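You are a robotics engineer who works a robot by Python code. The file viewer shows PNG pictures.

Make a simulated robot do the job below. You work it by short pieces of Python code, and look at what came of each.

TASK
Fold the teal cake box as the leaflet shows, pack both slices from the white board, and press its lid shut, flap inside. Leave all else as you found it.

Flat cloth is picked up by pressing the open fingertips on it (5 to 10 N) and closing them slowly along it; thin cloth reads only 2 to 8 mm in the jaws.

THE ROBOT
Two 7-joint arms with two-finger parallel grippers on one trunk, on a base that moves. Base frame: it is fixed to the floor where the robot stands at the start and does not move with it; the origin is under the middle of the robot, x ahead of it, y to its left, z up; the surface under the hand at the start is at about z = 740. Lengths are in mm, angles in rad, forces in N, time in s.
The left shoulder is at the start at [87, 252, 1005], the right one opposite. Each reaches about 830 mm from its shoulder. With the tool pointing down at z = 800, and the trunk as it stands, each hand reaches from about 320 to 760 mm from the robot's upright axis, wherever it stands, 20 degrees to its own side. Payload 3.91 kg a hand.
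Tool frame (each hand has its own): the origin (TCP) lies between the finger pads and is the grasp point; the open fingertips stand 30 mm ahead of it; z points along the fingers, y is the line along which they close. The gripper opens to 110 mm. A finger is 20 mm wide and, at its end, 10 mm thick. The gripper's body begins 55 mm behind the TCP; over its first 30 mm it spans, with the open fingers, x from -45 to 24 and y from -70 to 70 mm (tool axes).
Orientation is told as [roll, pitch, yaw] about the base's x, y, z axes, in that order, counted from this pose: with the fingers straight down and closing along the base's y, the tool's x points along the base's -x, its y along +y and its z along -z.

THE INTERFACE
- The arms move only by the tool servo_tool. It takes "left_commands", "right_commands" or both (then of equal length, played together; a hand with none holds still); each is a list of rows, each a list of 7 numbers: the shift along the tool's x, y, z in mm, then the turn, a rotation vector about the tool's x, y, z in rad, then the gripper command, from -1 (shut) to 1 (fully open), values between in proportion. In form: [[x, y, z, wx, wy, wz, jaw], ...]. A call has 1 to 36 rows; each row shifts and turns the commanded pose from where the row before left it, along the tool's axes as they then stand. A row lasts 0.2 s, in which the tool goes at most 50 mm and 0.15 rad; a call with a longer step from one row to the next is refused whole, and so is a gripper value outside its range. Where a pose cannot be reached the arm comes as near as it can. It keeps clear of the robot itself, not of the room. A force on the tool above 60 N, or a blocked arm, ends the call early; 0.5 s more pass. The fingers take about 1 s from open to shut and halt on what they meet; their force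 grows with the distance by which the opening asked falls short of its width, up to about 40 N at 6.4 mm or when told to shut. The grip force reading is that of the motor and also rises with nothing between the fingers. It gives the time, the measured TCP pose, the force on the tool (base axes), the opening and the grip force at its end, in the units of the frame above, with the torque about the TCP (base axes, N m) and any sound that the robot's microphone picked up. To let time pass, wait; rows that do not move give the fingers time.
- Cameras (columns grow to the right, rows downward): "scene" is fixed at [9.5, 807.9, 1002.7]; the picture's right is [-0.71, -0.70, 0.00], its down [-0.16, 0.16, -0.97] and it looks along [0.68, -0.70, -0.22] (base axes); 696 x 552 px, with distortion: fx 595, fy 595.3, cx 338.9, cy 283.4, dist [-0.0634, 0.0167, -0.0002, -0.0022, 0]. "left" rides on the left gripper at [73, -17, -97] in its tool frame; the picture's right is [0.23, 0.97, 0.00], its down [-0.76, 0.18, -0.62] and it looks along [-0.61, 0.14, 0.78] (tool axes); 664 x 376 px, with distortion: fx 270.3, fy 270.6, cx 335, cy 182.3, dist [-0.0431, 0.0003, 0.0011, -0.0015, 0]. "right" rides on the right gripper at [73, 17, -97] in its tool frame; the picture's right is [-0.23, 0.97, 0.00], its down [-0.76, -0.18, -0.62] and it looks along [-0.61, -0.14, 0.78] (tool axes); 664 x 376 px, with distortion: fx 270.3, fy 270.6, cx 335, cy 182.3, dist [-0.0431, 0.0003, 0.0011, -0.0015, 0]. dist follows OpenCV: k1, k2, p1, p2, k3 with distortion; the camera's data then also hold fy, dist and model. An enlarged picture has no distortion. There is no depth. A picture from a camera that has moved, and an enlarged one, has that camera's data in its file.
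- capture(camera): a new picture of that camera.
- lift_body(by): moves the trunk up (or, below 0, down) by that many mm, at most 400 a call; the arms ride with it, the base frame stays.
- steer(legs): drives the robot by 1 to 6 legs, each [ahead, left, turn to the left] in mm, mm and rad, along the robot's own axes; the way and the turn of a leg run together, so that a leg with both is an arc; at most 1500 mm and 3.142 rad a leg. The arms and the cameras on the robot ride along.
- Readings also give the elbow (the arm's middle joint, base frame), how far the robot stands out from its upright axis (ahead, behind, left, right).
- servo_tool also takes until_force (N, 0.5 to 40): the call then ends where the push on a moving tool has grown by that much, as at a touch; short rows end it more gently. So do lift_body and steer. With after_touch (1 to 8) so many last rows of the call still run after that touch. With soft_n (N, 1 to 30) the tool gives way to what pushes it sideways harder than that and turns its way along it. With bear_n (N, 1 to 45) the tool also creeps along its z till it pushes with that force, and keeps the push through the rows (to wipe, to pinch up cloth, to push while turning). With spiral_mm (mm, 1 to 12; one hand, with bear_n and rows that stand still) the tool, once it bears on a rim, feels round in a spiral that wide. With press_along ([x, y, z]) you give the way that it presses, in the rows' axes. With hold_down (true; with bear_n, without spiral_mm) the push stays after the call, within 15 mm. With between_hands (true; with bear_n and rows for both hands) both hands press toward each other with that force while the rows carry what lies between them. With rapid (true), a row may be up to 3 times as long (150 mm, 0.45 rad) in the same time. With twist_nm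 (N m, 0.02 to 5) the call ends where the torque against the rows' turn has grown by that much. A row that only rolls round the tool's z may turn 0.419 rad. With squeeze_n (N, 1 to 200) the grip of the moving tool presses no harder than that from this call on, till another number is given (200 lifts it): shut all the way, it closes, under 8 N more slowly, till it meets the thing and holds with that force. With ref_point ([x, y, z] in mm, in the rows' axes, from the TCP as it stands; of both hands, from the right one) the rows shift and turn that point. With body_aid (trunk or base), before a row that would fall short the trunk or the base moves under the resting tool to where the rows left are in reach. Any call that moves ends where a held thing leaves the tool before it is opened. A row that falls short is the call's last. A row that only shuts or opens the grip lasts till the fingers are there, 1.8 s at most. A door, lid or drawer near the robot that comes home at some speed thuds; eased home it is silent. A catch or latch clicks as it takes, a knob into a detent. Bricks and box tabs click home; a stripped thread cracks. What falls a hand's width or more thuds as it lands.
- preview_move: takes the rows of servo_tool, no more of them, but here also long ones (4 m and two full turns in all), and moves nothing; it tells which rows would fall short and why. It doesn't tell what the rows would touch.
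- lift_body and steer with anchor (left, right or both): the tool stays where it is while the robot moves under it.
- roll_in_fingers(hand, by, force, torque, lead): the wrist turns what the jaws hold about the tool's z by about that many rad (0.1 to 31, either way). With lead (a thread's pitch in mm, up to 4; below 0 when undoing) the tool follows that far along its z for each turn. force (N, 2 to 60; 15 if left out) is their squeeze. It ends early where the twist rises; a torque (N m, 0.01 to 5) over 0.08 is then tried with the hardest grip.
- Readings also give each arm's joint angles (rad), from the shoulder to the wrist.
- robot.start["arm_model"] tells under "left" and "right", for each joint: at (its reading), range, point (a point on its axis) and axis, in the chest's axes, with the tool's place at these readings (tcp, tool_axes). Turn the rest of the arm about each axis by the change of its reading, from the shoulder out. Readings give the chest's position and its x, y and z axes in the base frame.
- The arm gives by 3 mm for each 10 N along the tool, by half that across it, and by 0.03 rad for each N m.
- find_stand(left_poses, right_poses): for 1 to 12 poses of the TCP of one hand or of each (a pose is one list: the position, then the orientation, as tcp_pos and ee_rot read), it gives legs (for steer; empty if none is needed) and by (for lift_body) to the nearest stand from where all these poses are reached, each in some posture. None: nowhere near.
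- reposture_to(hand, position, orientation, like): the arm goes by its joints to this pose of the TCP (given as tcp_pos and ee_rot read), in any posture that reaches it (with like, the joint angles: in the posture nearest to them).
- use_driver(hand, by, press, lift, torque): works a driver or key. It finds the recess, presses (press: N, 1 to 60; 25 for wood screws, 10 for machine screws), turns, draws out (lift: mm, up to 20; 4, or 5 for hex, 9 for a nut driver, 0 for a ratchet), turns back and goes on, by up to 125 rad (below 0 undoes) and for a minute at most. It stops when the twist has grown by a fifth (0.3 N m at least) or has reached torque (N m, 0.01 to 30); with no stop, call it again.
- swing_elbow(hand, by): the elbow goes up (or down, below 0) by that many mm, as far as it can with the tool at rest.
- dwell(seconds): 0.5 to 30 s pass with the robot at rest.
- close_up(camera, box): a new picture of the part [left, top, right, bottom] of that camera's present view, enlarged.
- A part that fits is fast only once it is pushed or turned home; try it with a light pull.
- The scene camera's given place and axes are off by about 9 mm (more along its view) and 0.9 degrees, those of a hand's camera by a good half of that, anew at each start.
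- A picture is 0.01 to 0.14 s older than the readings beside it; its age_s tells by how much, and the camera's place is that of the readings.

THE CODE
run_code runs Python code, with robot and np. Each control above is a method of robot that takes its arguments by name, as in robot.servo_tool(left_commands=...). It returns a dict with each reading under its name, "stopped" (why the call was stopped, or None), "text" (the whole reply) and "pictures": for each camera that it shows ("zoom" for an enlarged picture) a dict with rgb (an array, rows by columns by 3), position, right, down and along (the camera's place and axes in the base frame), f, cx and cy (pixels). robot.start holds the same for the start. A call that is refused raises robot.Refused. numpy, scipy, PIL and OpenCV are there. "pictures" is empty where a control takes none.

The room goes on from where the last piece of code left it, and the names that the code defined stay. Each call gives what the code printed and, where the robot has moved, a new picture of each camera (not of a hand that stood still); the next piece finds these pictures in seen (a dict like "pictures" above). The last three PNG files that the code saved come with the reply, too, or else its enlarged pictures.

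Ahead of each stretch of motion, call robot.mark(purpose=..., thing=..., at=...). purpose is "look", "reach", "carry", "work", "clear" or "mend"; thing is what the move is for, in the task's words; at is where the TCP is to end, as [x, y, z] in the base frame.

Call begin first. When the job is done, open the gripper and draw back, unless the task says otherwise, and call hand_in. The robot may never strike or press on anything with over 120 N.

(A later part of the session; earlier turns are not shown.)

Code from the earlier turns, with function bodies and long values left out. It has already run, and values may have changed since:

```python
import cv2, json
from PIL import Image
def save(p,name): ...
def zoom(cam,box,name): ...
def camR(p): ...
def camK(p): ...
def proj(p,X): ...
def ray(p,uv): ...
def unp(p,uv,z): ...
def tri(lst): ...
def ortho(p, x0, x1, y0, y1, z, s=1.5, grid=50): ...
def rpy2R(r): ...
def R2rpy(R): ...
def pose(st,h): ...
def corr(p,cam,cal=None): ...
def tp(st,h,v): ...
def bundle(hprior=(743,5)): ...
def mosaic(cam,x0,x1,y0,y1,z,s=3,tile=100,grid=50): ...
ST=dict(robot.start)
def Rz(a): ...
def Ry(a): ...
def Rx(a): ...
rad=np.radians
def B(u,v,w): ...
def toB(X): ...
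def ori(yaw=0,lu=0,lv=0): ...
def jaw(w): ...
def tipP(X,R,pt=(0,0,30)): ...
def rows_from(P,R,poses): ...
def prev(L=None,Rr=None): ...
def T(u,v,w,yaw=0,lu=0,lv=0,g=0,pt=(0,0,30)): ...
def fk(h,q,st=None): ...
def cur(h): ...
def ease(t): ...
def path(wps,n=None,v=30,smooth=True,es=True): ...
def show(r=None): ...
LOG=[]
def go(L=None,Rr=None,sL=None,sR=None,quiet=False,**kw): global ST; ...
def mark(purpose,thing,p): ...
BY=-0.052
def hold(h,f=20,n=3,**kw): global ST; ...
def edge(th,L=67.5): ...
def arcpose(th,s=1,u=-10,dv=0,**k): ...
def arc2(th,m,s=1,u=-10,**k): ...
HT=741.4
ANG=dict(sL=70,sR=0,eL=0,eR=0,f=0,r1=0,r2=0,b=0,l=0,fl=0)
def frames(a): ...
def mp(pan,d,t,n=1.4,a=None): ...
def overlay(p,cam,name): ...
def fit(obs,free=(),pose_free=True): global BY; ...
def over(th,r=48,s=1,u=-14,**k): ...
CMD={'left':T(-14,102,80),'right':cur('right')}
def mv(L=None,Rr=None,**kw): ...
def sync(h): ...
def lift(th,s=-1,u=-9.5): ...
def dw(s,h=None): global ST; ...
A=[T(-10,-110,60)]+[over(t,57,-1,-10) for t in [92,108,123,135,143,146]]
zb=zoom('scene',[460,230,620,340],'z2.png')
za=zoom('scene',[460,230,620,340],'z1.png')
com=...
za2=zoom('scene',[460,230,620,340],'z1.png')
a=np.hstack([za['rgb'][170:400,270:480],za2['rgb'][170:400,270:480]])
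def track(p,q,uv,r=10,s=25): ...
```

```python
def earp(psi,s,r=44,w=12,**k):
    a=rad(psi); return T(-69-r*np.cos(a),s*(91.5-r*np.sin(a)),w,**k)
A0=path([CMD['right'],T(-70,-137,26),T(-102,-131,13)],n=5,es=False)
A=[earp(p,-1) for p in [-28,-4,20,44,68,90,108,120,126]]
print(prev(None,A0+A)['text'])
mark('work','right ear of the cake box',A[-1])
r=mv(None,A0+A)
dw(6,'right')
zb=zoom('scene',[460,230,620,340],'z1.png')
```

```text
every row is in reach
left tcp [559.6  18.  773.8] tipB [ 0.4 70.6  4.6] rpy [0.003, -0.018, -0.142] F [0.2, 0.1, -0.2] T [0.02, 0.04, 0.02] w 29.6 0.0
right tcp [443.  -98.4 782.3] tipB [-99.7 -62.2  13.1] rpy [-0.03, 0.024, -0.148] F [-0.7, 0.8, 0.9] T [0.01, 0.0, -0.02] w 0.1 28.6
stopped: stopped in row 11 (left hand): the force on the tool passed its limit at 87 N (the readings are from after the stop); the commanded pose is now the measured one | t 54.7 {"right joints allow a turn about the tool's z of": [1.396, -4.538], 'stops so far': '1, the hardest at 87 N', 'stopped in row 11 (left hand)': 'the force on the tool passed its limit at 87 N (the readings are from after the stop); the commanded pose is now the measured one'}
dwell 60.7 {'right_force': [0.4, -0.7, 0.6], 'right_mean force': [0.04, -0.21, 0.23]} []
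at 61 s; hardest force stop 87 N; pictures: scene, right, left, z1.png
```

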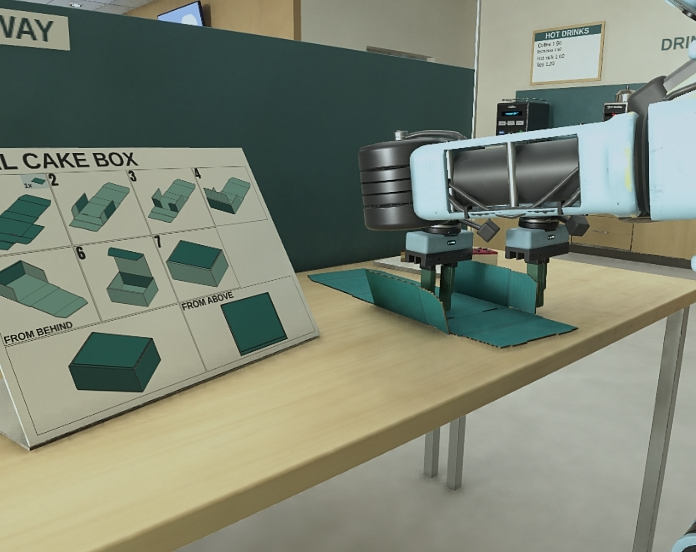

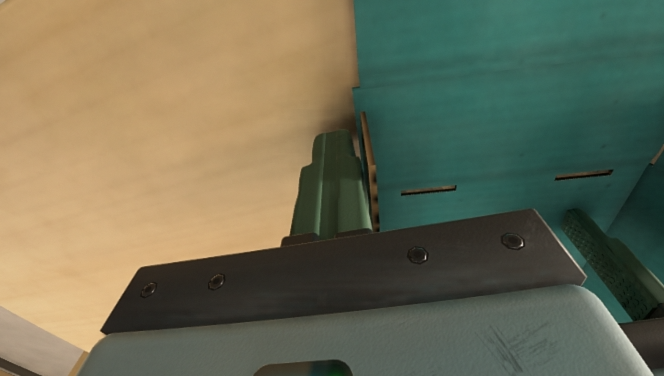

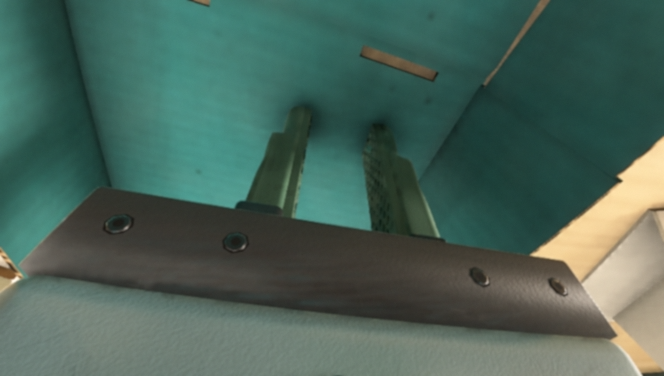

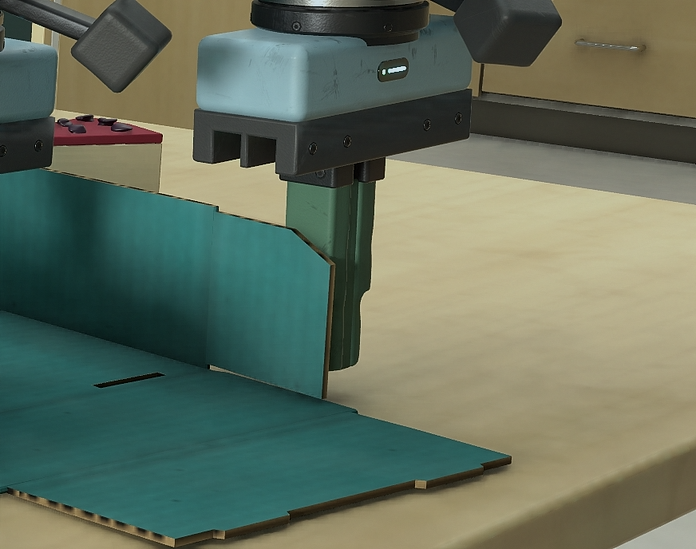

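```python
za=zoom('right',[310,70,480,166],'z1.png')
zc=zoom('scene',[490,285,560,340],'z2.png')
zd=zoom('scene',[350,250,510,360],'z3.png')
print(LOG[-1]['text'])
```

```text
clock: 54.7
left_tcp_pos: [559.6, 18.0, 773.8]
left_ee_rot: [0.003, -0.018, -0.142]
left_force: [0.2, 0.1, -0.2]
left_wrist_torque: [0.02, 0.04, 0.02]
left_gripper_width: 29.6
left_finger_force: 0.0
left_joint angles: [2.065, 0.211, -1.527, 1.408, -1.71, 1.566, -2.087]
left_elbow: [414.3, 292.3, 967.3]
right_tcp_pos: [443.0, -98.4, 782.3]
right_ee_rot: [-0.03, 0.024, -0.148]
right_force: [-0.7, 0.8, 0.9]
right_wrist_torque: [0.01, 0.0, -0.02]
right_gripper_width: 0.1
right_finger_force: 28.6
right_joint angles: [1.892, 0.517, -1.344, 2.004, 1.391, -1.775, 1.593]
right_elbow: [376.0, -388.9, 926.0]
right joints allow a turn about the tool's z of: [1.396, -4.538]
trunk travel left (down, up): [-267.0, 248.0]
robot x, y, heading: [-0.7, -2.5, 0.004]
stands out: [605.0, 320.0, 356.0, 458.0]
chest position: [70.0, 0.7, 1016.9]
chest axes: [[0.8157, 0.0002, -0.5785], [-0.0003, 1.0, -0.0001], [0.5785, 0.0003, 0.8157]]
stops so far: 1, the hardest at 87 N
stopped in row 11 (left hand): the force on the tool passed its limit at 87 N (the readings are from after the stop); the commanded pose is now the measured one
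at 61 s; pictures: z1.png, z2.png, z3.png
```

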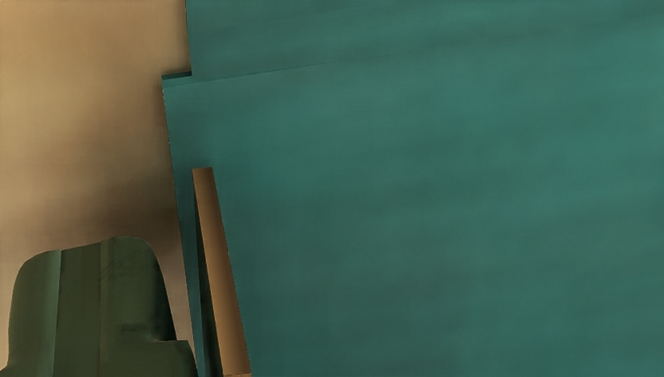

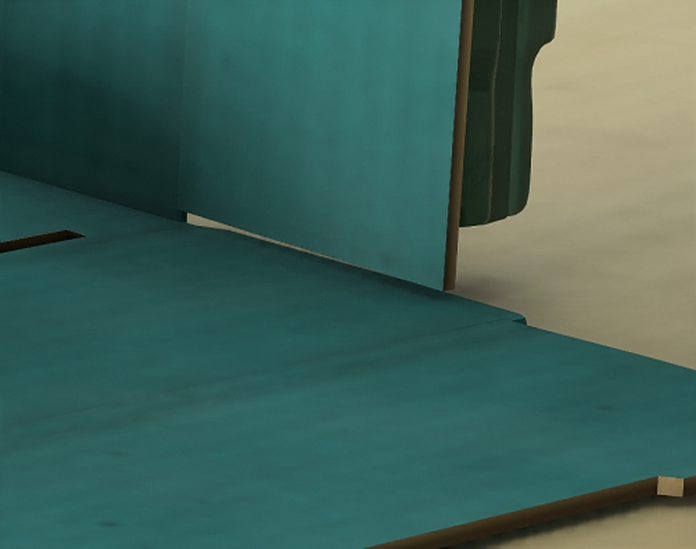

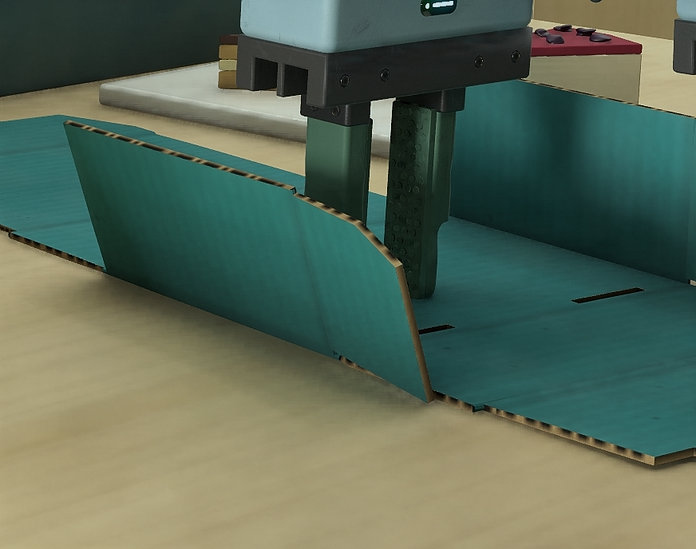

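```python
ANG.update(sR=88,eR=3)
fit([('scene',zb,(174,541),('r2',65,86.5)),('scene',zb,(511,456),('r2',65,-86.5)),('scene',zb,(93,385),('base',-62.8,-32)),('scene',zb,(165,374),('base',-67.3,-68.5)),
('scene',zd,(9,231),('b',69,91)),('right',za,(163,90),('f',69,-92.5)),
('left',seen['left'],(362,45),('base',-67.3,32)),('left',seen['left'],(434,81),('base',-62.8,68.5)),('right',seen['right'],(401,195),('base',-62.8,-68.5)),('right',seen['right'],(613,170),('base',-67.3,68.5)),
('scene',zb,(216,207),('sR',67.5,-69)),('scene',zb,(330,265),('eR',58.5,56.5)),('scene',zc,(443,291),('eR',58.5,3)),('right',za,(213,167),('eR',58.5,3)),('right',za,(251,374),('eR',58.5,56.5)),
('scene',zd,(396,268),('eL',58.5,56.5,-1.4)),('scene',zd,(427,402),('eL',58.5,3,-1.4)),('scene',zd,(63,123),('sL',67.5,68.5,-1.4))],['sR','eR','sL','eL','f'])
show()
for nm,o in dict(eartip=[(corr(zc,'scene'),(443,291)),(corr(za,'right'),(213,167))],fcorner=[(corr(zc,'scene'),(523,317)),(corr(za,'right'),(163,85))]).items():
    X,e=tri(o); print(nm,toB(X).round(1),e)
ze=zoom('left',[450,0,600,100],'z1.png')
zf=zoom('scene',[415,310,475,350],'z2.png')
```

```text
BO [576.1 -22.7 739.2] BY -0.2224 {'sR': np.float64(91.6), 'eR': np.float64(2.0), 'sL': np.float64(69.6), 'eL': np.float64(-8.2), 'f': np.float64(0.2)} res mm [ 0.3 -0.2  1.1  0.2  0.3 -0.7  0.9 -0.4  1.9 -0.3  1.1 -0.7  0.9 -0.7  0.4 -0.2  0.9  1.7  0.8  0.9 -0.  -0.   0.2 -1.1  0.2 -0.7  0.1  1.6  0.8  2.1 -0.8
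 -0.6  0.5  0.   0.6  0.6]
left tcp [560.7  17.2 773.8] tipB [-23.3  35.7   4.6] rpy [0.003, -0.018, -0.142] F [-0.6, 0.0, -0.3] T [-0.02, -0.01, 0.01] w 29.7 0.1
right tcp [443.8 -98.7 781.8] tipB [-112.9 -104.2   12.6] rpy [-0.029, 0.024, -0.15] F [0.4, -0.7, 0.6] T [0.01, 0.01, 0.0] w 0.1 28.4
stopped: None | t 60.7 {'left_mean force': [0.05, 0.06, 0.15], 'right_mean force': [0.04, -0.21, 0.23], 'stops so far': '1, the hardest at 87 N'}
eartip [-128.2  -87.6    3.6] [array([3.1, 1.5]), array([2.3, 3.2])]
fcorner [-140.1  -93.3    1.2] [array([3. , 1.1]), array([2.3, 2.9])]
at 61 s; pictures: z1.png, z2.png
```

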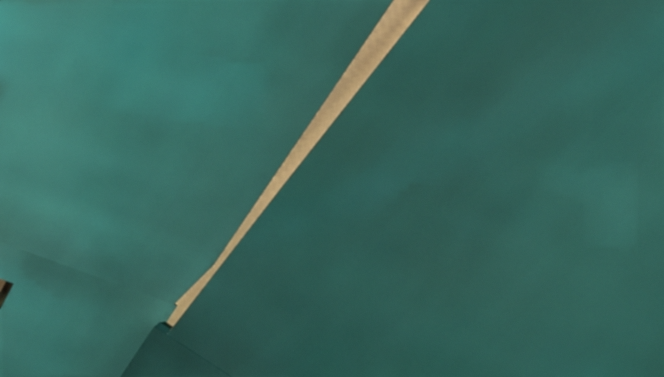

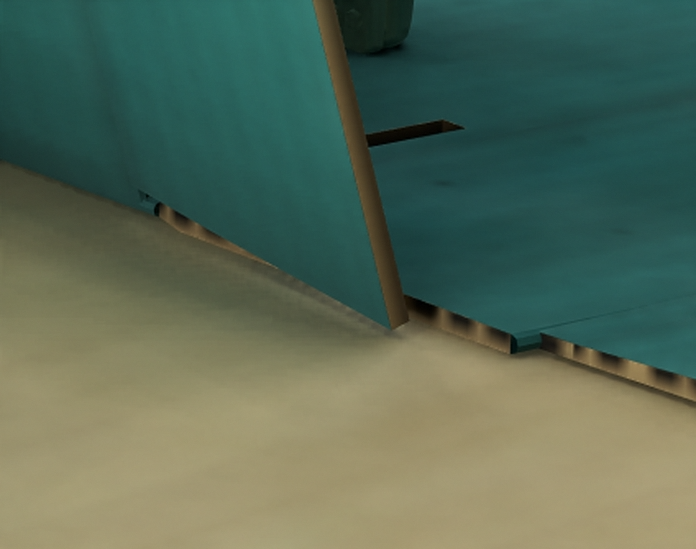

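```python
ANG['f']=0
sync('left');sync('right')
L=path([CMD['left'],T(-18,39,13,g=30),T(2,58,13,g=30),T(5,61,4.5,g=30)],n=5)
Rr=path([CMD['right'],T(-118,-107,10.5,lv=-16)],n=5)
mark('mend','right ear of the cake box',Rr[-1])
r=mv(L,Rr)
r=hold('left',18)
def earc(e,s,rc,w=10.5,lu=0,lv=0):
    "finger whose tip corner touches the ear (angle e) at radius rc"
    a=rad(e); d=np.array([-np.cos(a),-np.sin(a)]); n=np.array([-np.sin(a),np.cos(a)])   # for the left side; n points to the outer face
    c=np.array([-69,91.5])+rc*d+(1.4+2.5)*n+np.array([-7.3,7.3*np.clip((90-e)/20,-1,1)])
    return T(c[0],s*c[1],w,lu=lu,lv=s*lv)
def earpath(s): return [earc(e,s,rc,lu=lu,lv=lv) for e,rc,lu,lv in [(8,42,-1,16),(22,42,-4,14),(37,42,-6,12),(52,42,-7,9),(67,42,-7,7),(82,40,-6,5),(97,37,-4,3),(112,35,-2,2),(126,35,-1,1),(138,35,0,0),(148,35,0,0)]]
A=earpath(-1)
for p in A: print(toB(p[0]+p[1]@[0,0,30]).round(1))
mark('work','right ear of the cake box',A[-1])
r=mv(None,A,until_force=7)
zb=zoom('scene',[440,230,600,340],'z1.png')
```

```text
left tcp [592.4  35.1 774.6] tipB [ 3.1 60.   5.4] rpy [0.002, 0.004, -0.218] F [0.2, -0.1, 0.1] T [0.01, 0.02, 0.02] w 29.7 0.0
right tcp [ 433.5 -109.   779.2] tipB [-120.1 -107.3   11.2] rpy [0.282, 0.003, -0.224] F [-0.5, -0.3, -0.3] T [-0.04, 0.0, 0.01] w 0.1 28.6
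stopped: None | t 62.9 {"left joints allow a turn about the tool's z of": [0.698, -5.411], "right joints allow a turn about the tool's z of": [1.396, -4.538], 'stops so far': '1, the hardest at 87 N'}
 err left [-1.8 -1.   0.9]
 err right [-2.  -0.4  0.7]
left tcp [591.5  36.  772. ] tipB [ 2.1 60.7  2.8] rpy [0.003, 0.0, -0.219] F [-0.5, -0.4, 18.6] T [0.04, 0.02, 0.05] w 29.6 0.1
right tcp [ 431.2 -111.   779.8] tipB [-121.9 -109.7   11.8] rpy [0.282, 0.003, -0.224] F [0.2, 0.4, -0.1] T [0.02, 0.03, 0.02] w 0.1 28.7
stopped: None | t 63.8 {'left_mean force': [-1.04, 1.57, 11.75], 'left_still pressing with': 18, 'right_mean force': [-0.2, 0.21, 0.02], "left joints allow a turn about the tool's z of": [0.698, -5.585], 'stops so far': '1, the hardest at 87 N'}
[-118.4  -96.8   10.5]
[-116.7  -86.7   10.5]
[-112.2  -76.6   10.5]
[-105.2  -68.1   10.5]
[-96.3 -61.7  10.5]
[-85.7 -55.4  10.5]
[-75.7 -51.7  10.5]
[-66.8 -50.3  10.5]
[-58.9 -53.6  10.5]
[-52.9 -57.9  10.5]
[-48.7 -62.3  10.5]
left tcp [591.5  35.9 772. ] tipB [ 2.2 60.6  2.8] rpy [0.001, -0.002, -0.219] F [-0.6, 1.7, 18.1] T [0.01, 0.03, 0.03] w 29.7 0.1
right tcp [513.  -73.5 782. ] tipB [-50.2 -63.5  12.8] rpy [0.0, -0.003, -0.227] F [0.0, 0.8, 1.0] T [0.01, 0.06, -0.01] w 0.1 28.3
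stopped: None | t 69.5 {'left_still pressing with': 18, "right joints allow a turn about the tool's z of": [1.571, -4.363], 'stops so far': '1, the hardest at 87 N'}
 err right [-1.6 -1.1  2.3]
at 69 s; pictures: scene, right, left, z1.png
```

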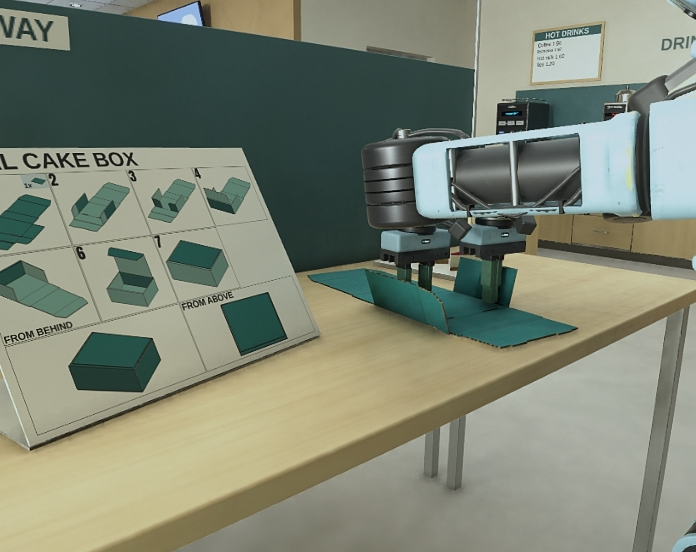

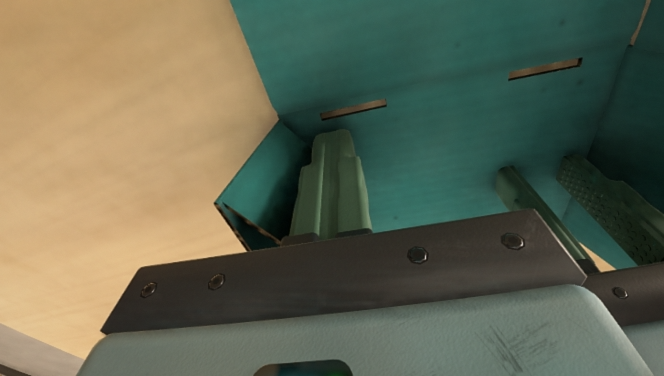

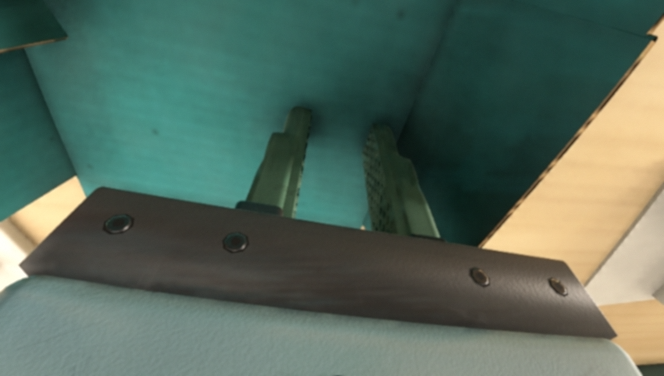

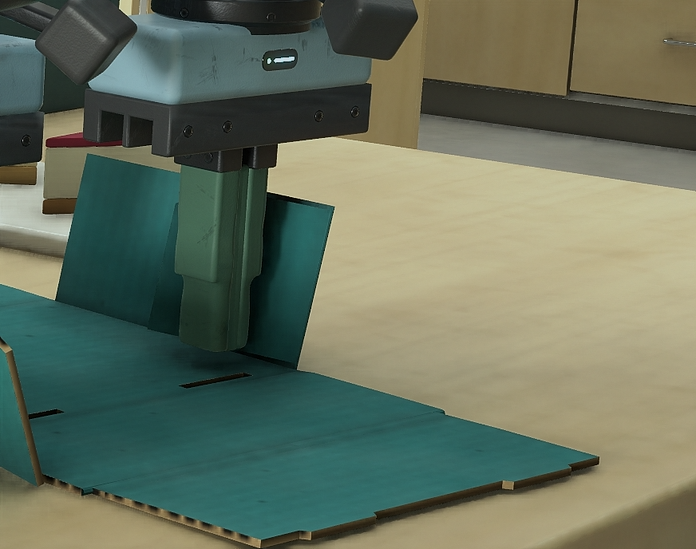

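```python
dw(6,'right')
sync('left'); print(toB(CMD['left'][0]).round(1))
Hr=lambda w: T(97,-30,w,yaw=90,g=95)
R1=[T(-60,-53,13),T(-78,-50,15),T(-95,-56,24),T(-100,-60,52)]
R2=path([R1[-1],T(-92,-62,84,yaw=5),T(-30,-64,92,yaw=35,g=10),T(50,-52,75,yaw=72,g=60),T(95,-32,30,yaw=89,g=95),Hr(5)],n=16,es=False)
Rr=R1+R2
Lp=path([CMD['left'],T(2,60,25,g=25),T(0,68,76,g=0),T(-8,120,84),T(-14,137,56)],n=9)
L=[CMD['left']]*6+Lp
print(prev(L+[L[-1]]*5,Rr)['text'])
rr=np.array(rows_from(*CMD['right'][:2],Rr)); print(np.linalg.norm(rr[:,3:6],axis=1).max())
mark('reach','left side wall of the cake box',L[-1])
r=mv(L,Rr)
zb=zoom('scene',[440,230,600,340],'z1.png')
```

```text
dwell 75.5 {'right_force': [-0.9, 0.2, 1.2], 'right_mean force': [-0.35, 0.67, 0.95]} []
[ 2.1 60.2 23.9]
every row is in reach
0.10265344378548555
left tcp [593.1 113.9 824.7] tipB [-13.5 137.   55.5] rpy [0.002, -0.001, -0.226] F [0.2, 0.1, -0.3] T [-0.04, 0.02, 0.02] w 0.0 28.7
right tcp [663.4 -72.1 774.4] tipB [ 96.  -28.9   5.2] rpy [0.002, 0.0, 1.349] F [-1.0, -0.6, -0.2] T [0.01, -0.02, 0.03] w 94.3 0.0
stopped: None | t 80.7 {"left joints allow a turn about the tool's z of": [0.524, -5.411], "right joints allow a turn about the tool's z of": [3.665, -2.269], 'stops so far': '1, the hardest at 87 N'}
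 err left [ 0.5 -0.  -0.5]
 err right [-0.9  1.1  0.2]
at 81 s; pictures: scene, right, left, z1.png
```

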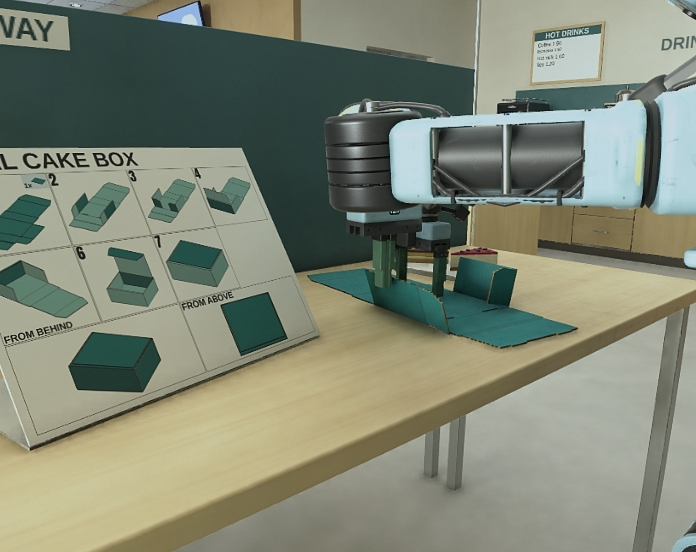

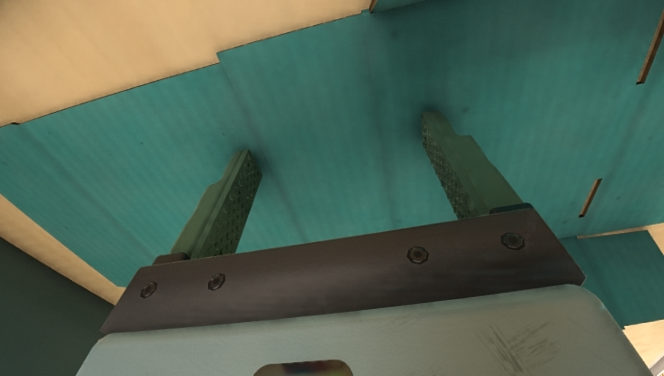

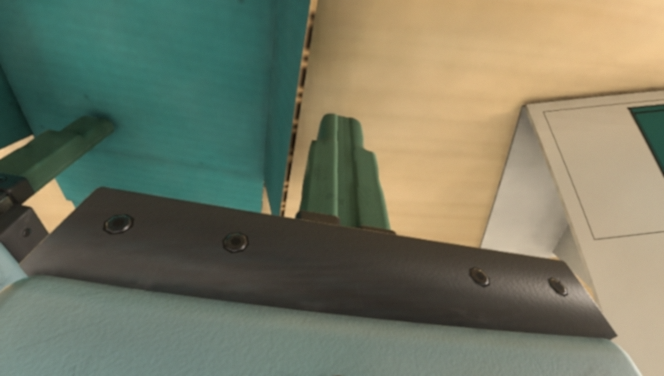

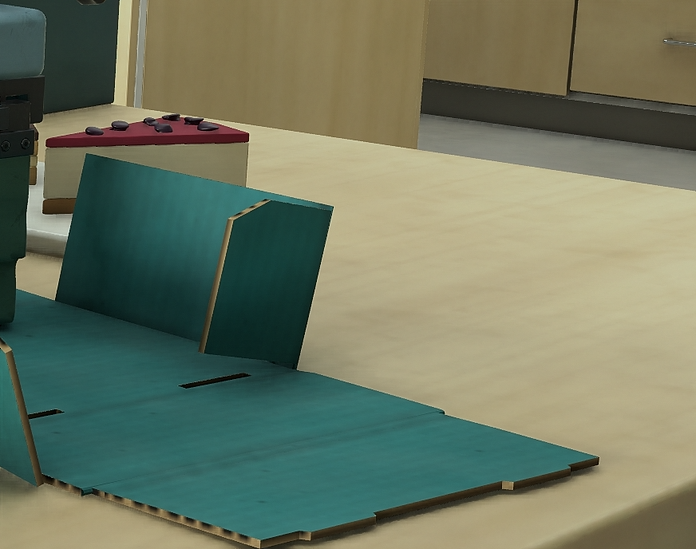

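```python
ANG.update(sR=78,eR=88)
fit([('scene',zb,(260,542),('r2',65,86.5)),('scene',zb,(599,456),('r2',65,-86.5)),('scene',zb,(179,385),('base',-62.8,-32)),('scene',zb,(251,374),('base',-67.3,-68.5)),
('right',seen['right'],(217,53),('b',69,-91)),('right',seen['right'],(637,84),('base',-62.8,-32)),('right',seen['right'],(578,218),('base',-62.8,68.5)),
('scene',zb,(86,154),('sR',67.5,68.5)),('scene',zb,(230,220),('eR',58.5,56.5,0)),('scene',zb,(202,352),('eR',58.5,3,0))],['sR','eR'])
print(mp('eR',38,66,0),mp('eR',58.5,56.5,0))
```

```text
BO [575.9 -21.7 739.2] BY -0.2234 {'sR': np.float64(77.9), 'eR': np.float64(88.4)} res mm [-0.   0.5  0.9  1.2  0.1 -0.3  0.9 -0.  -1.1  0.5 -0.2  0.9 -0.2 -0.4  0.2 -0.4  0.1 -0.5 -0.2  0.6]
[-70.07563666 -68.14996795  73.88185296] [-70.65591434 -46.12510098  68.87500638]
at 81 s; pictures: none, as the robot has not moved
```

```python
r=hold('right',24)
A=[T(-14,122,55),T(-14,110,57)]+[over(t,57,1,-14) for t in [92,108,123,135,143,146]]
mark('work','left side wall of the cake box',A[-1])
r=mv(A,until_force=14)
dw(15,'left')
A=[over(t,57,1,-14) for t in [140,126,108,92]]+path([over(92,57,1,-14),T(-18,122,55),T(-45,135,44,lv=4),T(-95,134,20,lv=12),T(-117,126,10.5,lv=16)],n=7,es=False)
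mark('reach','left ear of the cake box',A[-1])
r=mv(A)
zb=zoom('scene',[350,250,510,360],'z1.png')
```

```text
left tcp [592.3 115.5 825.9] tipB [-14.3 137.5  56.7] rpy [0.002, -0.001, -0.226] F [0.3, 0.3, -0.5] T [-0.01, -0.01, 0.01] w 0.0 28.4
right tcp [663.6 -72.  772.3] tipB [ 96.7 -29.5   3.1] rpy [0.001, -0.004, 1.351] F [0.1, -1.2, 21.2] T [-0.03, 0.24, 0.04] w 94.2 0.1
stopped: None | t 81.6 {'left_mean force': [-0.01, -0.36, 0.3], 'right_mean force': [-0.26, -1.11, 11.27], 'right_still pressing with': 24, "right joints allow a turn about the tool's z of": [3.665, -2.269], 'stops so far': '1, the hardest at 87 N'}
left tcp [575.   35.8 807.3] tipB [-13.5  56.1  38.1] rpy [0.006, -0.004, -0.223] F [1.0, 2.9, 3.5] T [0.09, -0.05, 0.04] w 0.0 27.6
right tcp [663.6 -71.9 772.2] tipB [ 96.7 -29.5   3. ] rpy [0.0, 0.001, 1.351] F [-0.7, -3.6, 22.4] T [-0.06, 0.26, 0.05] w 94.2 0.1
stopped: None | t 85.7 {'right_still pressing with': 24, "left joints allow a turn about the tool's z of": [0.698, -1.92], 'stops so far': '1, the hardest at 87 N'}
 err left [0.4 1.6 4.2]
dwell 100.7 {'left_force': [1.2, 2.7, 3.3], 'left_mean force': [1.32, 2.86, 2.83]} []
left tcp [492.2 137.1 778.9] tipB [-116.8  128.1   10.9] rpy [-0.278, 0.0, -0.227] F [0.3, 0.7, 0.7] T [0.0, -0.02, -0.02] w 0.0 28.8
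right tcp [663.6 -71.8 772.2] tipB [ 96.7 -29.4   3. ] rpy [0.0, -0.001, 1.351] F [-0.5, -3.2, 23.1] T [-0.06, 0.27, 0.05] w 94.2 0.0
stopped: None | t 104.1 {'right_still pressing with': 24, "left joints allow a turn about the tool's z of": [0.698, -5.236], 'stops so far': '1, the hardest at 87 N'}
 err left [0.2 2.1 0.4]
at 104 s; pictures: scene, left, z1.png
```

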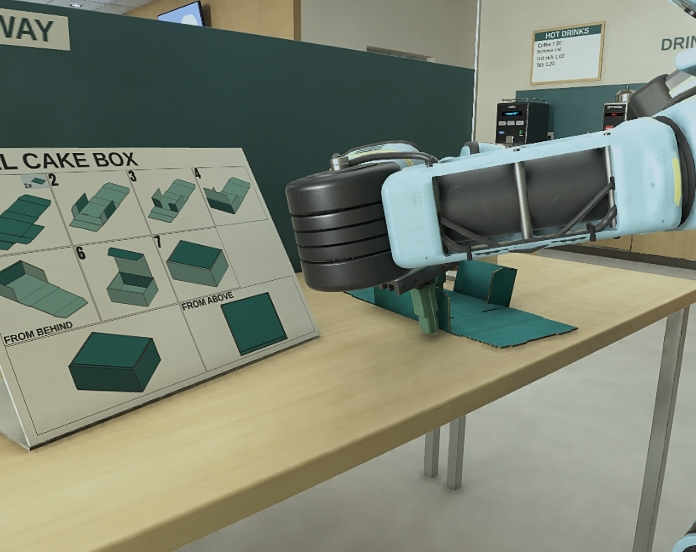

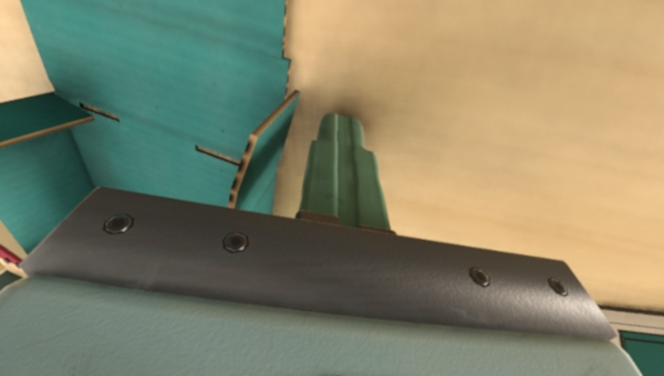

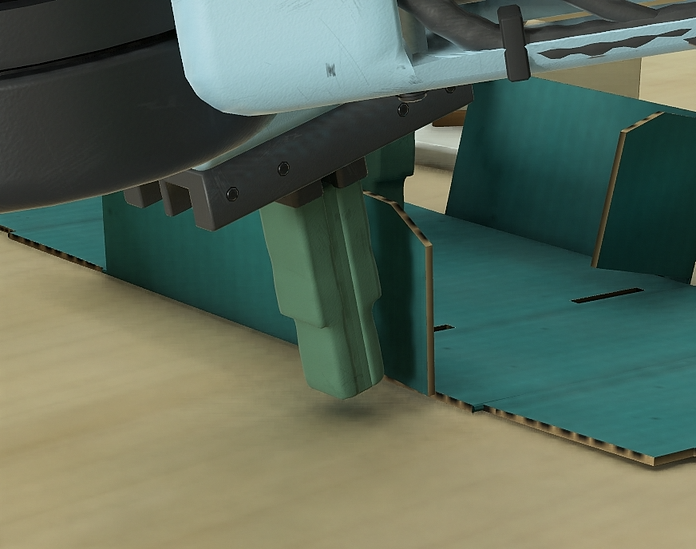

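```python
ANG.update(sL=88,eL=-12)
fit([('scene',zb,(652,457),('r2',65,86.5)),('scene',zb,(9,231),('b',69,91)),('scene',zb,(571,301),('base',-62.8,-32)),('left',seen['left'],(195,145),('base',-67.3,32)),('left',seen['left'],(79,101),('base',-67.3,-68.5)),
('scene',zb,(428,248),('eL',58.5,56.5,0)),('scene',zb,(432,395),('eL',58.5,3,0)),('left',seen['left'],(297,91),('eL',58.5,3,0)),('left',seen['left'],(253,136),('eL',58.5,56.5,0))],['sL','eL'])
print(ST['left_elbow'],mp('eL',58.5,3,0))
```

```text
BO [575.9 -20.9 739.2] BY -0.2218 {'sL': np.float64(84.2), 'eL': np.float64(-7.2)} res mm [ 0.1  1.4  0.7  0.  -0.5 -0.6  0.2 -0.1 -0.4  0.6 -0.  -1.3  0.2 -0.2  0.2 -0.5  0.4  0.3]
[347.5, 450.1, 942.1] [-127.03552759   99.12448566    3.634895  ]
at 104 s; pictures: none, as the robot has not moved
```

```python
A=[earc(e,1,rc,w=10,lu=lu,lv=lv) for e,rc,lu,lv in [(-8,42,0,16),(8,42,-1,16),(22,42,-4,14),(37,42,-6,12),(52,42,-7,9),(67,42,-7,7),(82,40,-7,4),(97,37,-6,1),(112,35,-5,-2),(126,35,-4,-4),(138,35,-3,-6),(147,35,-3,-7)]]
print(prev(A)['text'])
mark('work','left ear of the cake box',A[-1])
r=mv(A,until_force=7)
if not r['stopped']: dw(6,'left')
zb=zoom('scene',[350,250,510,360],'z1.png')
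for yw in [90,-90]:
    print(yw,prev([T(-110,60,30),T(-255,20,0,yaw=yw,g=60),T(-190,20,50,yaw=yw,g=60),T(-130,20,90,yaw=yw,g=60),T(-52,20,72,yaw=yw,g=60),T(-68,20,27,yaw=yw,g=10)])['text'])
```

```text
every row is in reach
left tcp [540.9  45.4 779.8] tipB [-47.4  60.6  10.9] rpy [0.123, -0.045, -0.225] F [-1.3, -0.1, -0.2] T [-0.02, 0.0, -0.01] w 0.0 28.1
right tcp [663.5 -71.8 772.2] tipB [ 96.6 -30.4   3. ] rpy [0.0, -0.001, 1.351] F [-0.3, -3.9, 22.9] T [-0.07, 0.21, 0.03] w 94.2 0.0
stopped: None | t 109.8 {'right_still pressing with': 24, "left joints allow a turn about the tool's z of": [0.873, -5.236], 'stops so far': '1, the hardest at 87 N'}
 err left [ 1.9 -1.3  0.9]
dwell 115.8 {'left_force': [0.4, -0.4, -0.4], 'left_mean force': [-0.45, -0.57, 0.41]} []
90 every row is in reach
-90 left hand would fall short: row 3, 4, 5, 6 (row 3: joint 7 at its end (1 is at the shoulder); short by 80.0 mm and 0.0 rad; another posture of the arm reaches the last pose; with body_aid the robot looks for a place from which the rows are in reach)
at 116 s; pictures: scene, left, z1.png
```

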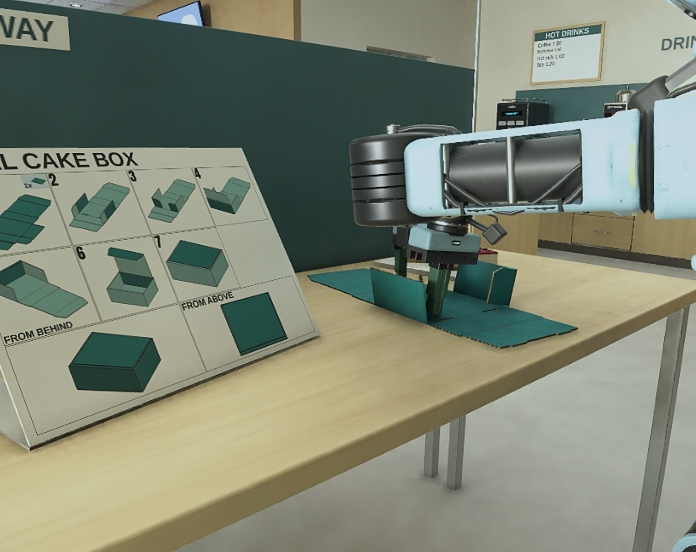

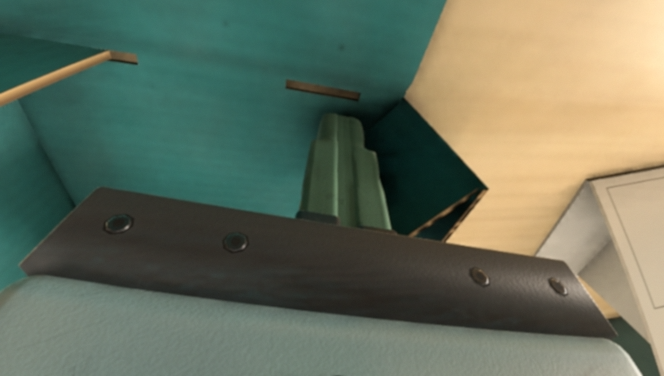

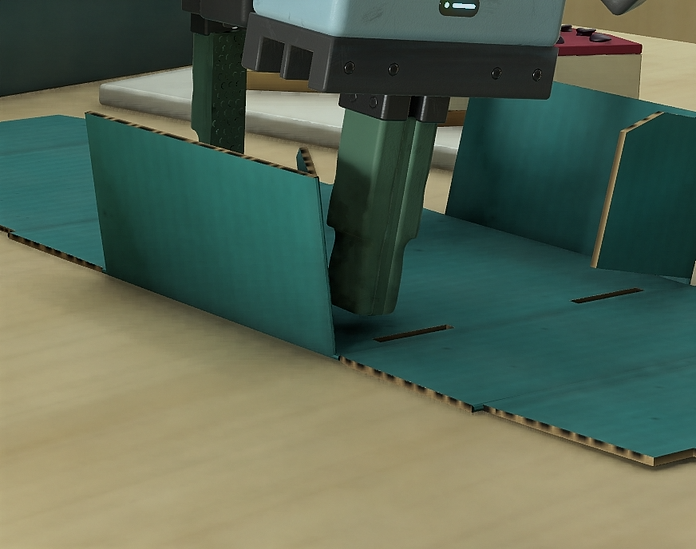

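```python
def F(uf,w,g=60,v=18,lu=0):
    "left hand, yaw 90; uf,w: back edge of the far fingertip"
    R=ori(90,lu,0); s=np.sign((Rz(BY).T@R[:,1])[0])
    return (tipP(B(uf,v,w),R,(0,s*(g/2+10),30)),R,g)
A=[T(-58,52,11,lu=-3,lv=-5),T(-77,50,12,lu=-3,lv=-2),T(-98,54,15,yaw=3,lu=-2)]
A+=path([A[-1],T(-150,45,24,yaw=32,g=15),T(-225,26,20,yaw=75,g=50),F(-219,3.5)],n=15,es=False)
print(prev(A)['text'])
mark('reach','front wall of the cake box',A[-1])
r=mv(A)
r=mv(path([CMD['left'],F(-218.5,-3.5)],n=4,es=False),until_force=2)
zb=zoom('scene',[400,240,600,380],'z1.png')
```

```text
every row is in reach
left tcp [326.5  57.2 772.5] tipB [-260.5   21.2    3.3] rpy [0.002, 0.003, 1.347] F [0.3, -1.1, 0.0] T [-0.02, 0.01, 0.01] w 60.4 0.0
right tcp [663.5 -71.7 772.2] tipB [ 96.6 -30.3   3. ] rpy [0.0, -0.001, 1.351] F [-0.7, -1.8, 23.3] T [-0.05, 0.28, -0.09] w 94.2 0.0
stopped: None | t 119.9 {'right_still pressing with': 24, "left joints allow a turn about the tool's z of": [3.142, -2.967], 'stops so far': '1, the hardest at 87 N'}
 err left [-1.5  3.3 -0.2]
left tcp [328.1  52.9 769.8] tipB [-258.    17.4    0.6] rpy [0.002, 0.001, 1.345] F [-0.4, 0.5, 1.7] T [0.0, -0.05, 0.01] w 60.4 0.0
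right tcp [663.5 -71.7 772.2] tipB [ 96.6 -30.2   3. ] rpy [0.001, -0.004, 1.351] F [0.2, -1.3, 24.0] T [-0.01, 0.24, 0.03] w 94.2 0.0
stopped: stopped in row 4 (left hand): the force on the tool changed by as much as was asked; the commanded pose now lies on the row's line, as far along as the tool got | t 121.1 {'right_still pressing with': 24, "left joints allow a turn about the tool's z of": [3.142, -2.967], 'stops so far': '1, the hardest at 87 N', 'stopped in row 4 (left hand)': "the force on the tool changed by as much as was asked; the commanded pose now lies on the row's line, as far along as the tool got"}
at 121 s; pictures: scene, left, z1.png
```

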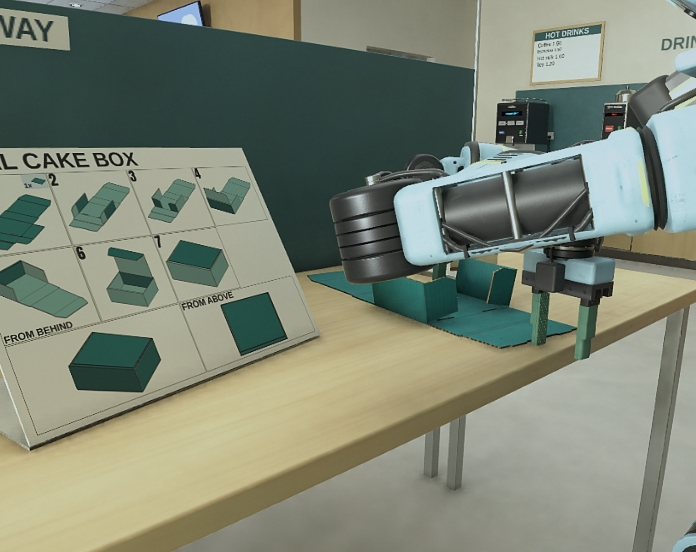

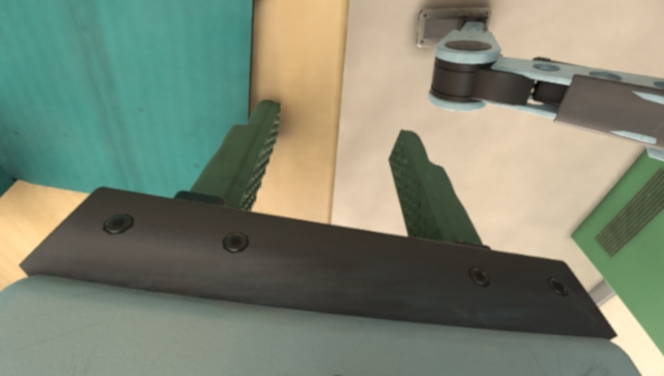

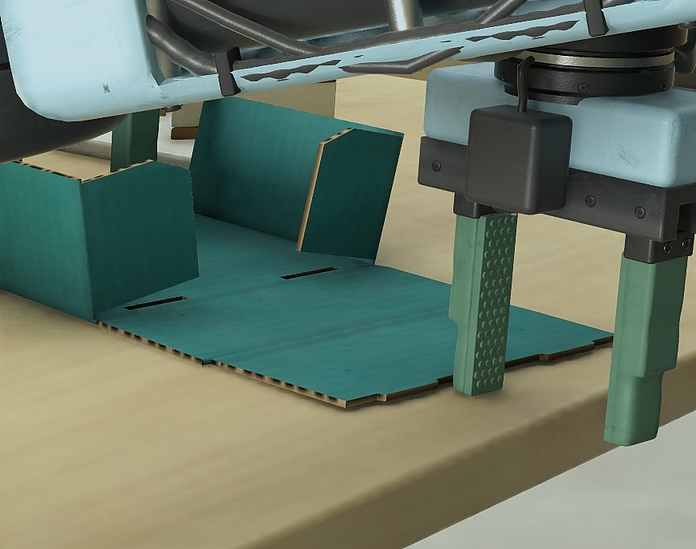

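```python
ANG.update(sL=80,eL=88)
fit([('scene',zb,(344,401),('r2',65,86.5)),('scene',zb,(281,277),('base',-62.8,-32)),('scene',zb,(80,181),('sL',67.5,-69,-1.4)),('scene',zb,(190,169),('eL',58.5,56.5,-1.4)),('scene',zb,(199,276),('eL',58.5,3,-1.4))],['sL','eL','r2'],False)
for uv in [(252,20),(248,110)]: print(toB(unp(corr(seen['left'],'left'),uv,HT+1.5)).round(1))
print(sync('left'))
def fl(th):
    a=rad(th); Rc=66.7-(4+th/90.); return F(-148-Rc*np.cos(a)+1.8,Rc*np.sin(a))
A=[F(-214,0.2),F(-210,0.3)]+[fl(t) for t in [2,8,16,26,36,46,56,66,76]]+[F(-152,59)]
mark('work','front wall of the cake box',A[-1])
r=mv(A,until_force=22)
zb=zoom('scene',[400,240,600,380],'z1.png')
```

```text
BO [575.9 -20.9 739.2] BY -0.2218 {'sL': np.float64(79.9), 'eL': np.float64(84.9), 'r2': np.float64(1.0)} res mm [ 0.4  0.  -0.8 -0.5 -0.9  0.2 -0.4  0.4 -0.2  1. ]
[-214.5  -24.     3.7]
[-214.2   15.1    3.7]
[-257.9   17.3   -0.2]
left tcp [393.1  40.1 829.6] tipB [-191.7   19.2   60.4] rpy [-0.002, 0.001, 1.352] F [-3.0, 0.5, 1.4] T [0.01, -0.03, -0.03] w 60.0 0.1
right tcp [663.6 -71.8 772.2] tipB [ 96.7 -30.2   3. ] rpy [0.001, -0.006, 1.351] F [2.2, -0.7, 24.1] T [0.0, 0.27, 0.0] w 94.2 0.1
stopped: None | t 125.7 {'right_still pressing with': 24, "left joints allow a turn about the tool's z of": [2.793, -2.967], 'stops so far': '1, the hardest at 87 N'}
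 err left [0.3 1.2 1.4]
at 126 s; pictures: scene, left, z1.png
```

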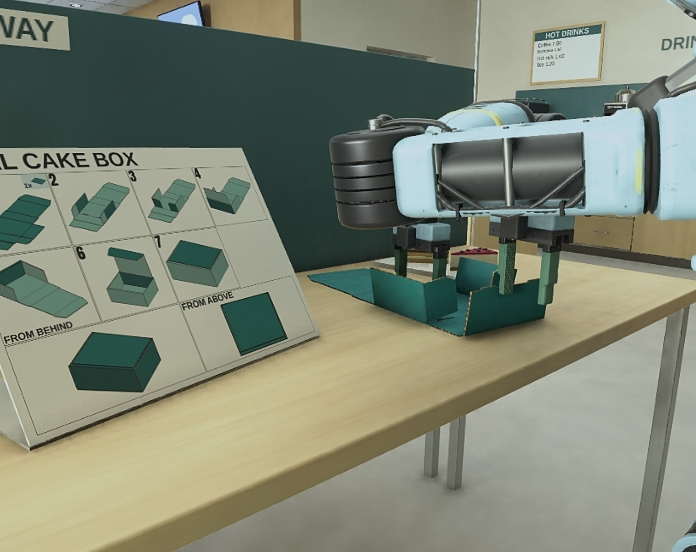

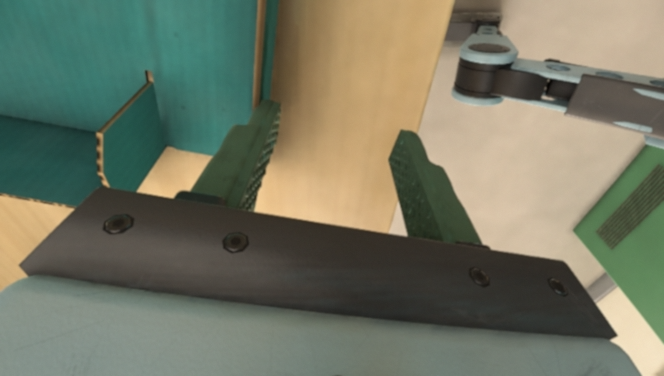

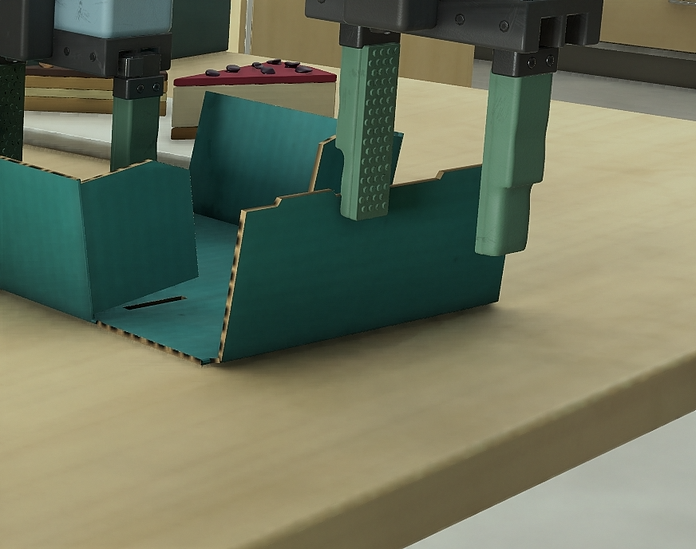

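```python
zc=zoom('scene',[425,280,505,343],'z1.png')
dw(1,'left')
```

```text
dwell 126.7 {'left_force': [-1.4, 0.7, 2.7], 'left_mean force': [-1.86, 0.4, 1.57]} []
at 127 s; pictures: scene, z1.png
```

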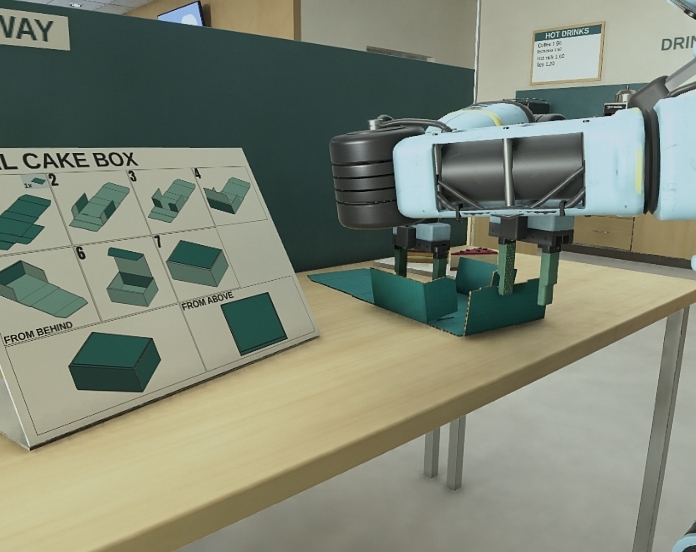

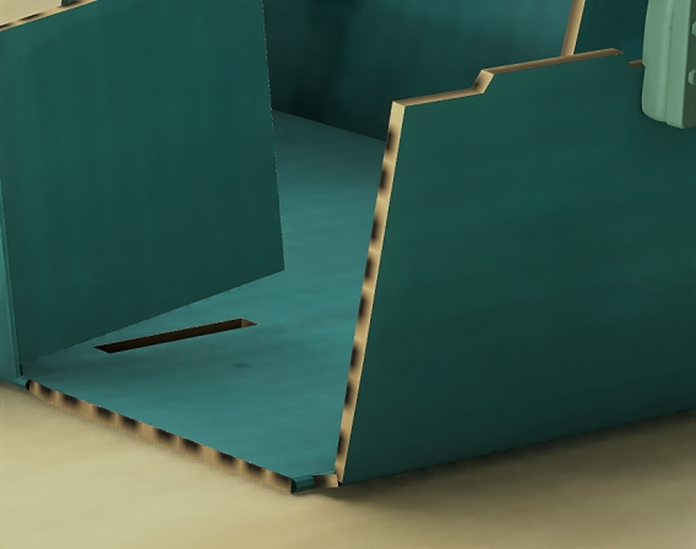

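```python
def onv(cam,p,uv,v):
    q=corr(p,cam); o=toB(q['position']); d=Rz(BY).T@ray(q,uv); return (o+d*(v-o[1])/d[1]).round(1)
for n,uv,v in [('tip',(399,103),86.5),('r2',(341,480),86.5),('r1',(313,482),86.5),('r1b',(292,486),92.5),('O',(27,385),91),('tab',(487,71),66)]: print(n,onv('scene',zc,uv,v))
```

```text
tip [-152.5   86.5   69.3]
r2 [-144.    86.5    2.1]
r1 [-137.5   86.5   -0. ]
r1b [-138.6   92.5    0.6]
O [-69.3  91.    0.4]
tab [-152.    66.    72.1]
at 127 s; pictures: none, as the robot has not moved
```

```python
def chain(f,r1,rel,r,n=1.4):
    "point on the inner wall's outer face, (u,w)"
    d=lambda a: np.array([-np.cos(rad(a)),np.sin(rad(a))])
    return np.array([-72.5,1.4])+68*d(f)+7*d(f+r1)+r*d(f+rel)+n*d(f+rel-90)
A=[F(-148,54)]+[F(*chain(f,20+f/6,90-f*12/90,51)) for f in [5,14,24,34,44,54,64,74,83,90.5]]
print([chain(f,20+f/6,90-f*12/90,51).round(1) for f in [0,5,45,90.5]],prev(A)['text'])
mark('work','front wall of the cake box',A[-1])
r=mv(A,until_force=12)
zb=zoom('scene',[380,230,540,356],'z1.png')
```

```text
[array([-148.5,   54.8]), array([-144.1,   61.3]), array([-91.7,  96.7]), array([-18.1,  86.7])] every row is in reach
left tcp [521.5  11.4 858.2] tipB [-60.1  19.5  89. ] rpy [-0.002, 0.001, 1.352] F [-1.4, -1.2, 2.3] T [-0.02, -0.07, 0.0] w 60.1 0.0
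right tcp [663.6 -71.8 772.2] tipB [ 96.7 -30.2   3. ] rpy [0.001, -0.006, 1.351] F [1.3, -0.5, 24.1] T [0.01, 0.26, -0.03] w 94.2 0.0
stopped: None | t 133.3 {'right_still pressing with': 24, "left joints allow a turn about the tool's z of": [2.443, -3.491], 'stops so far': '1, the hardest at 87 N'}
 err left [-2.   1.5  2.3]
at 133 s; pictures: scene, left, z1.png
```

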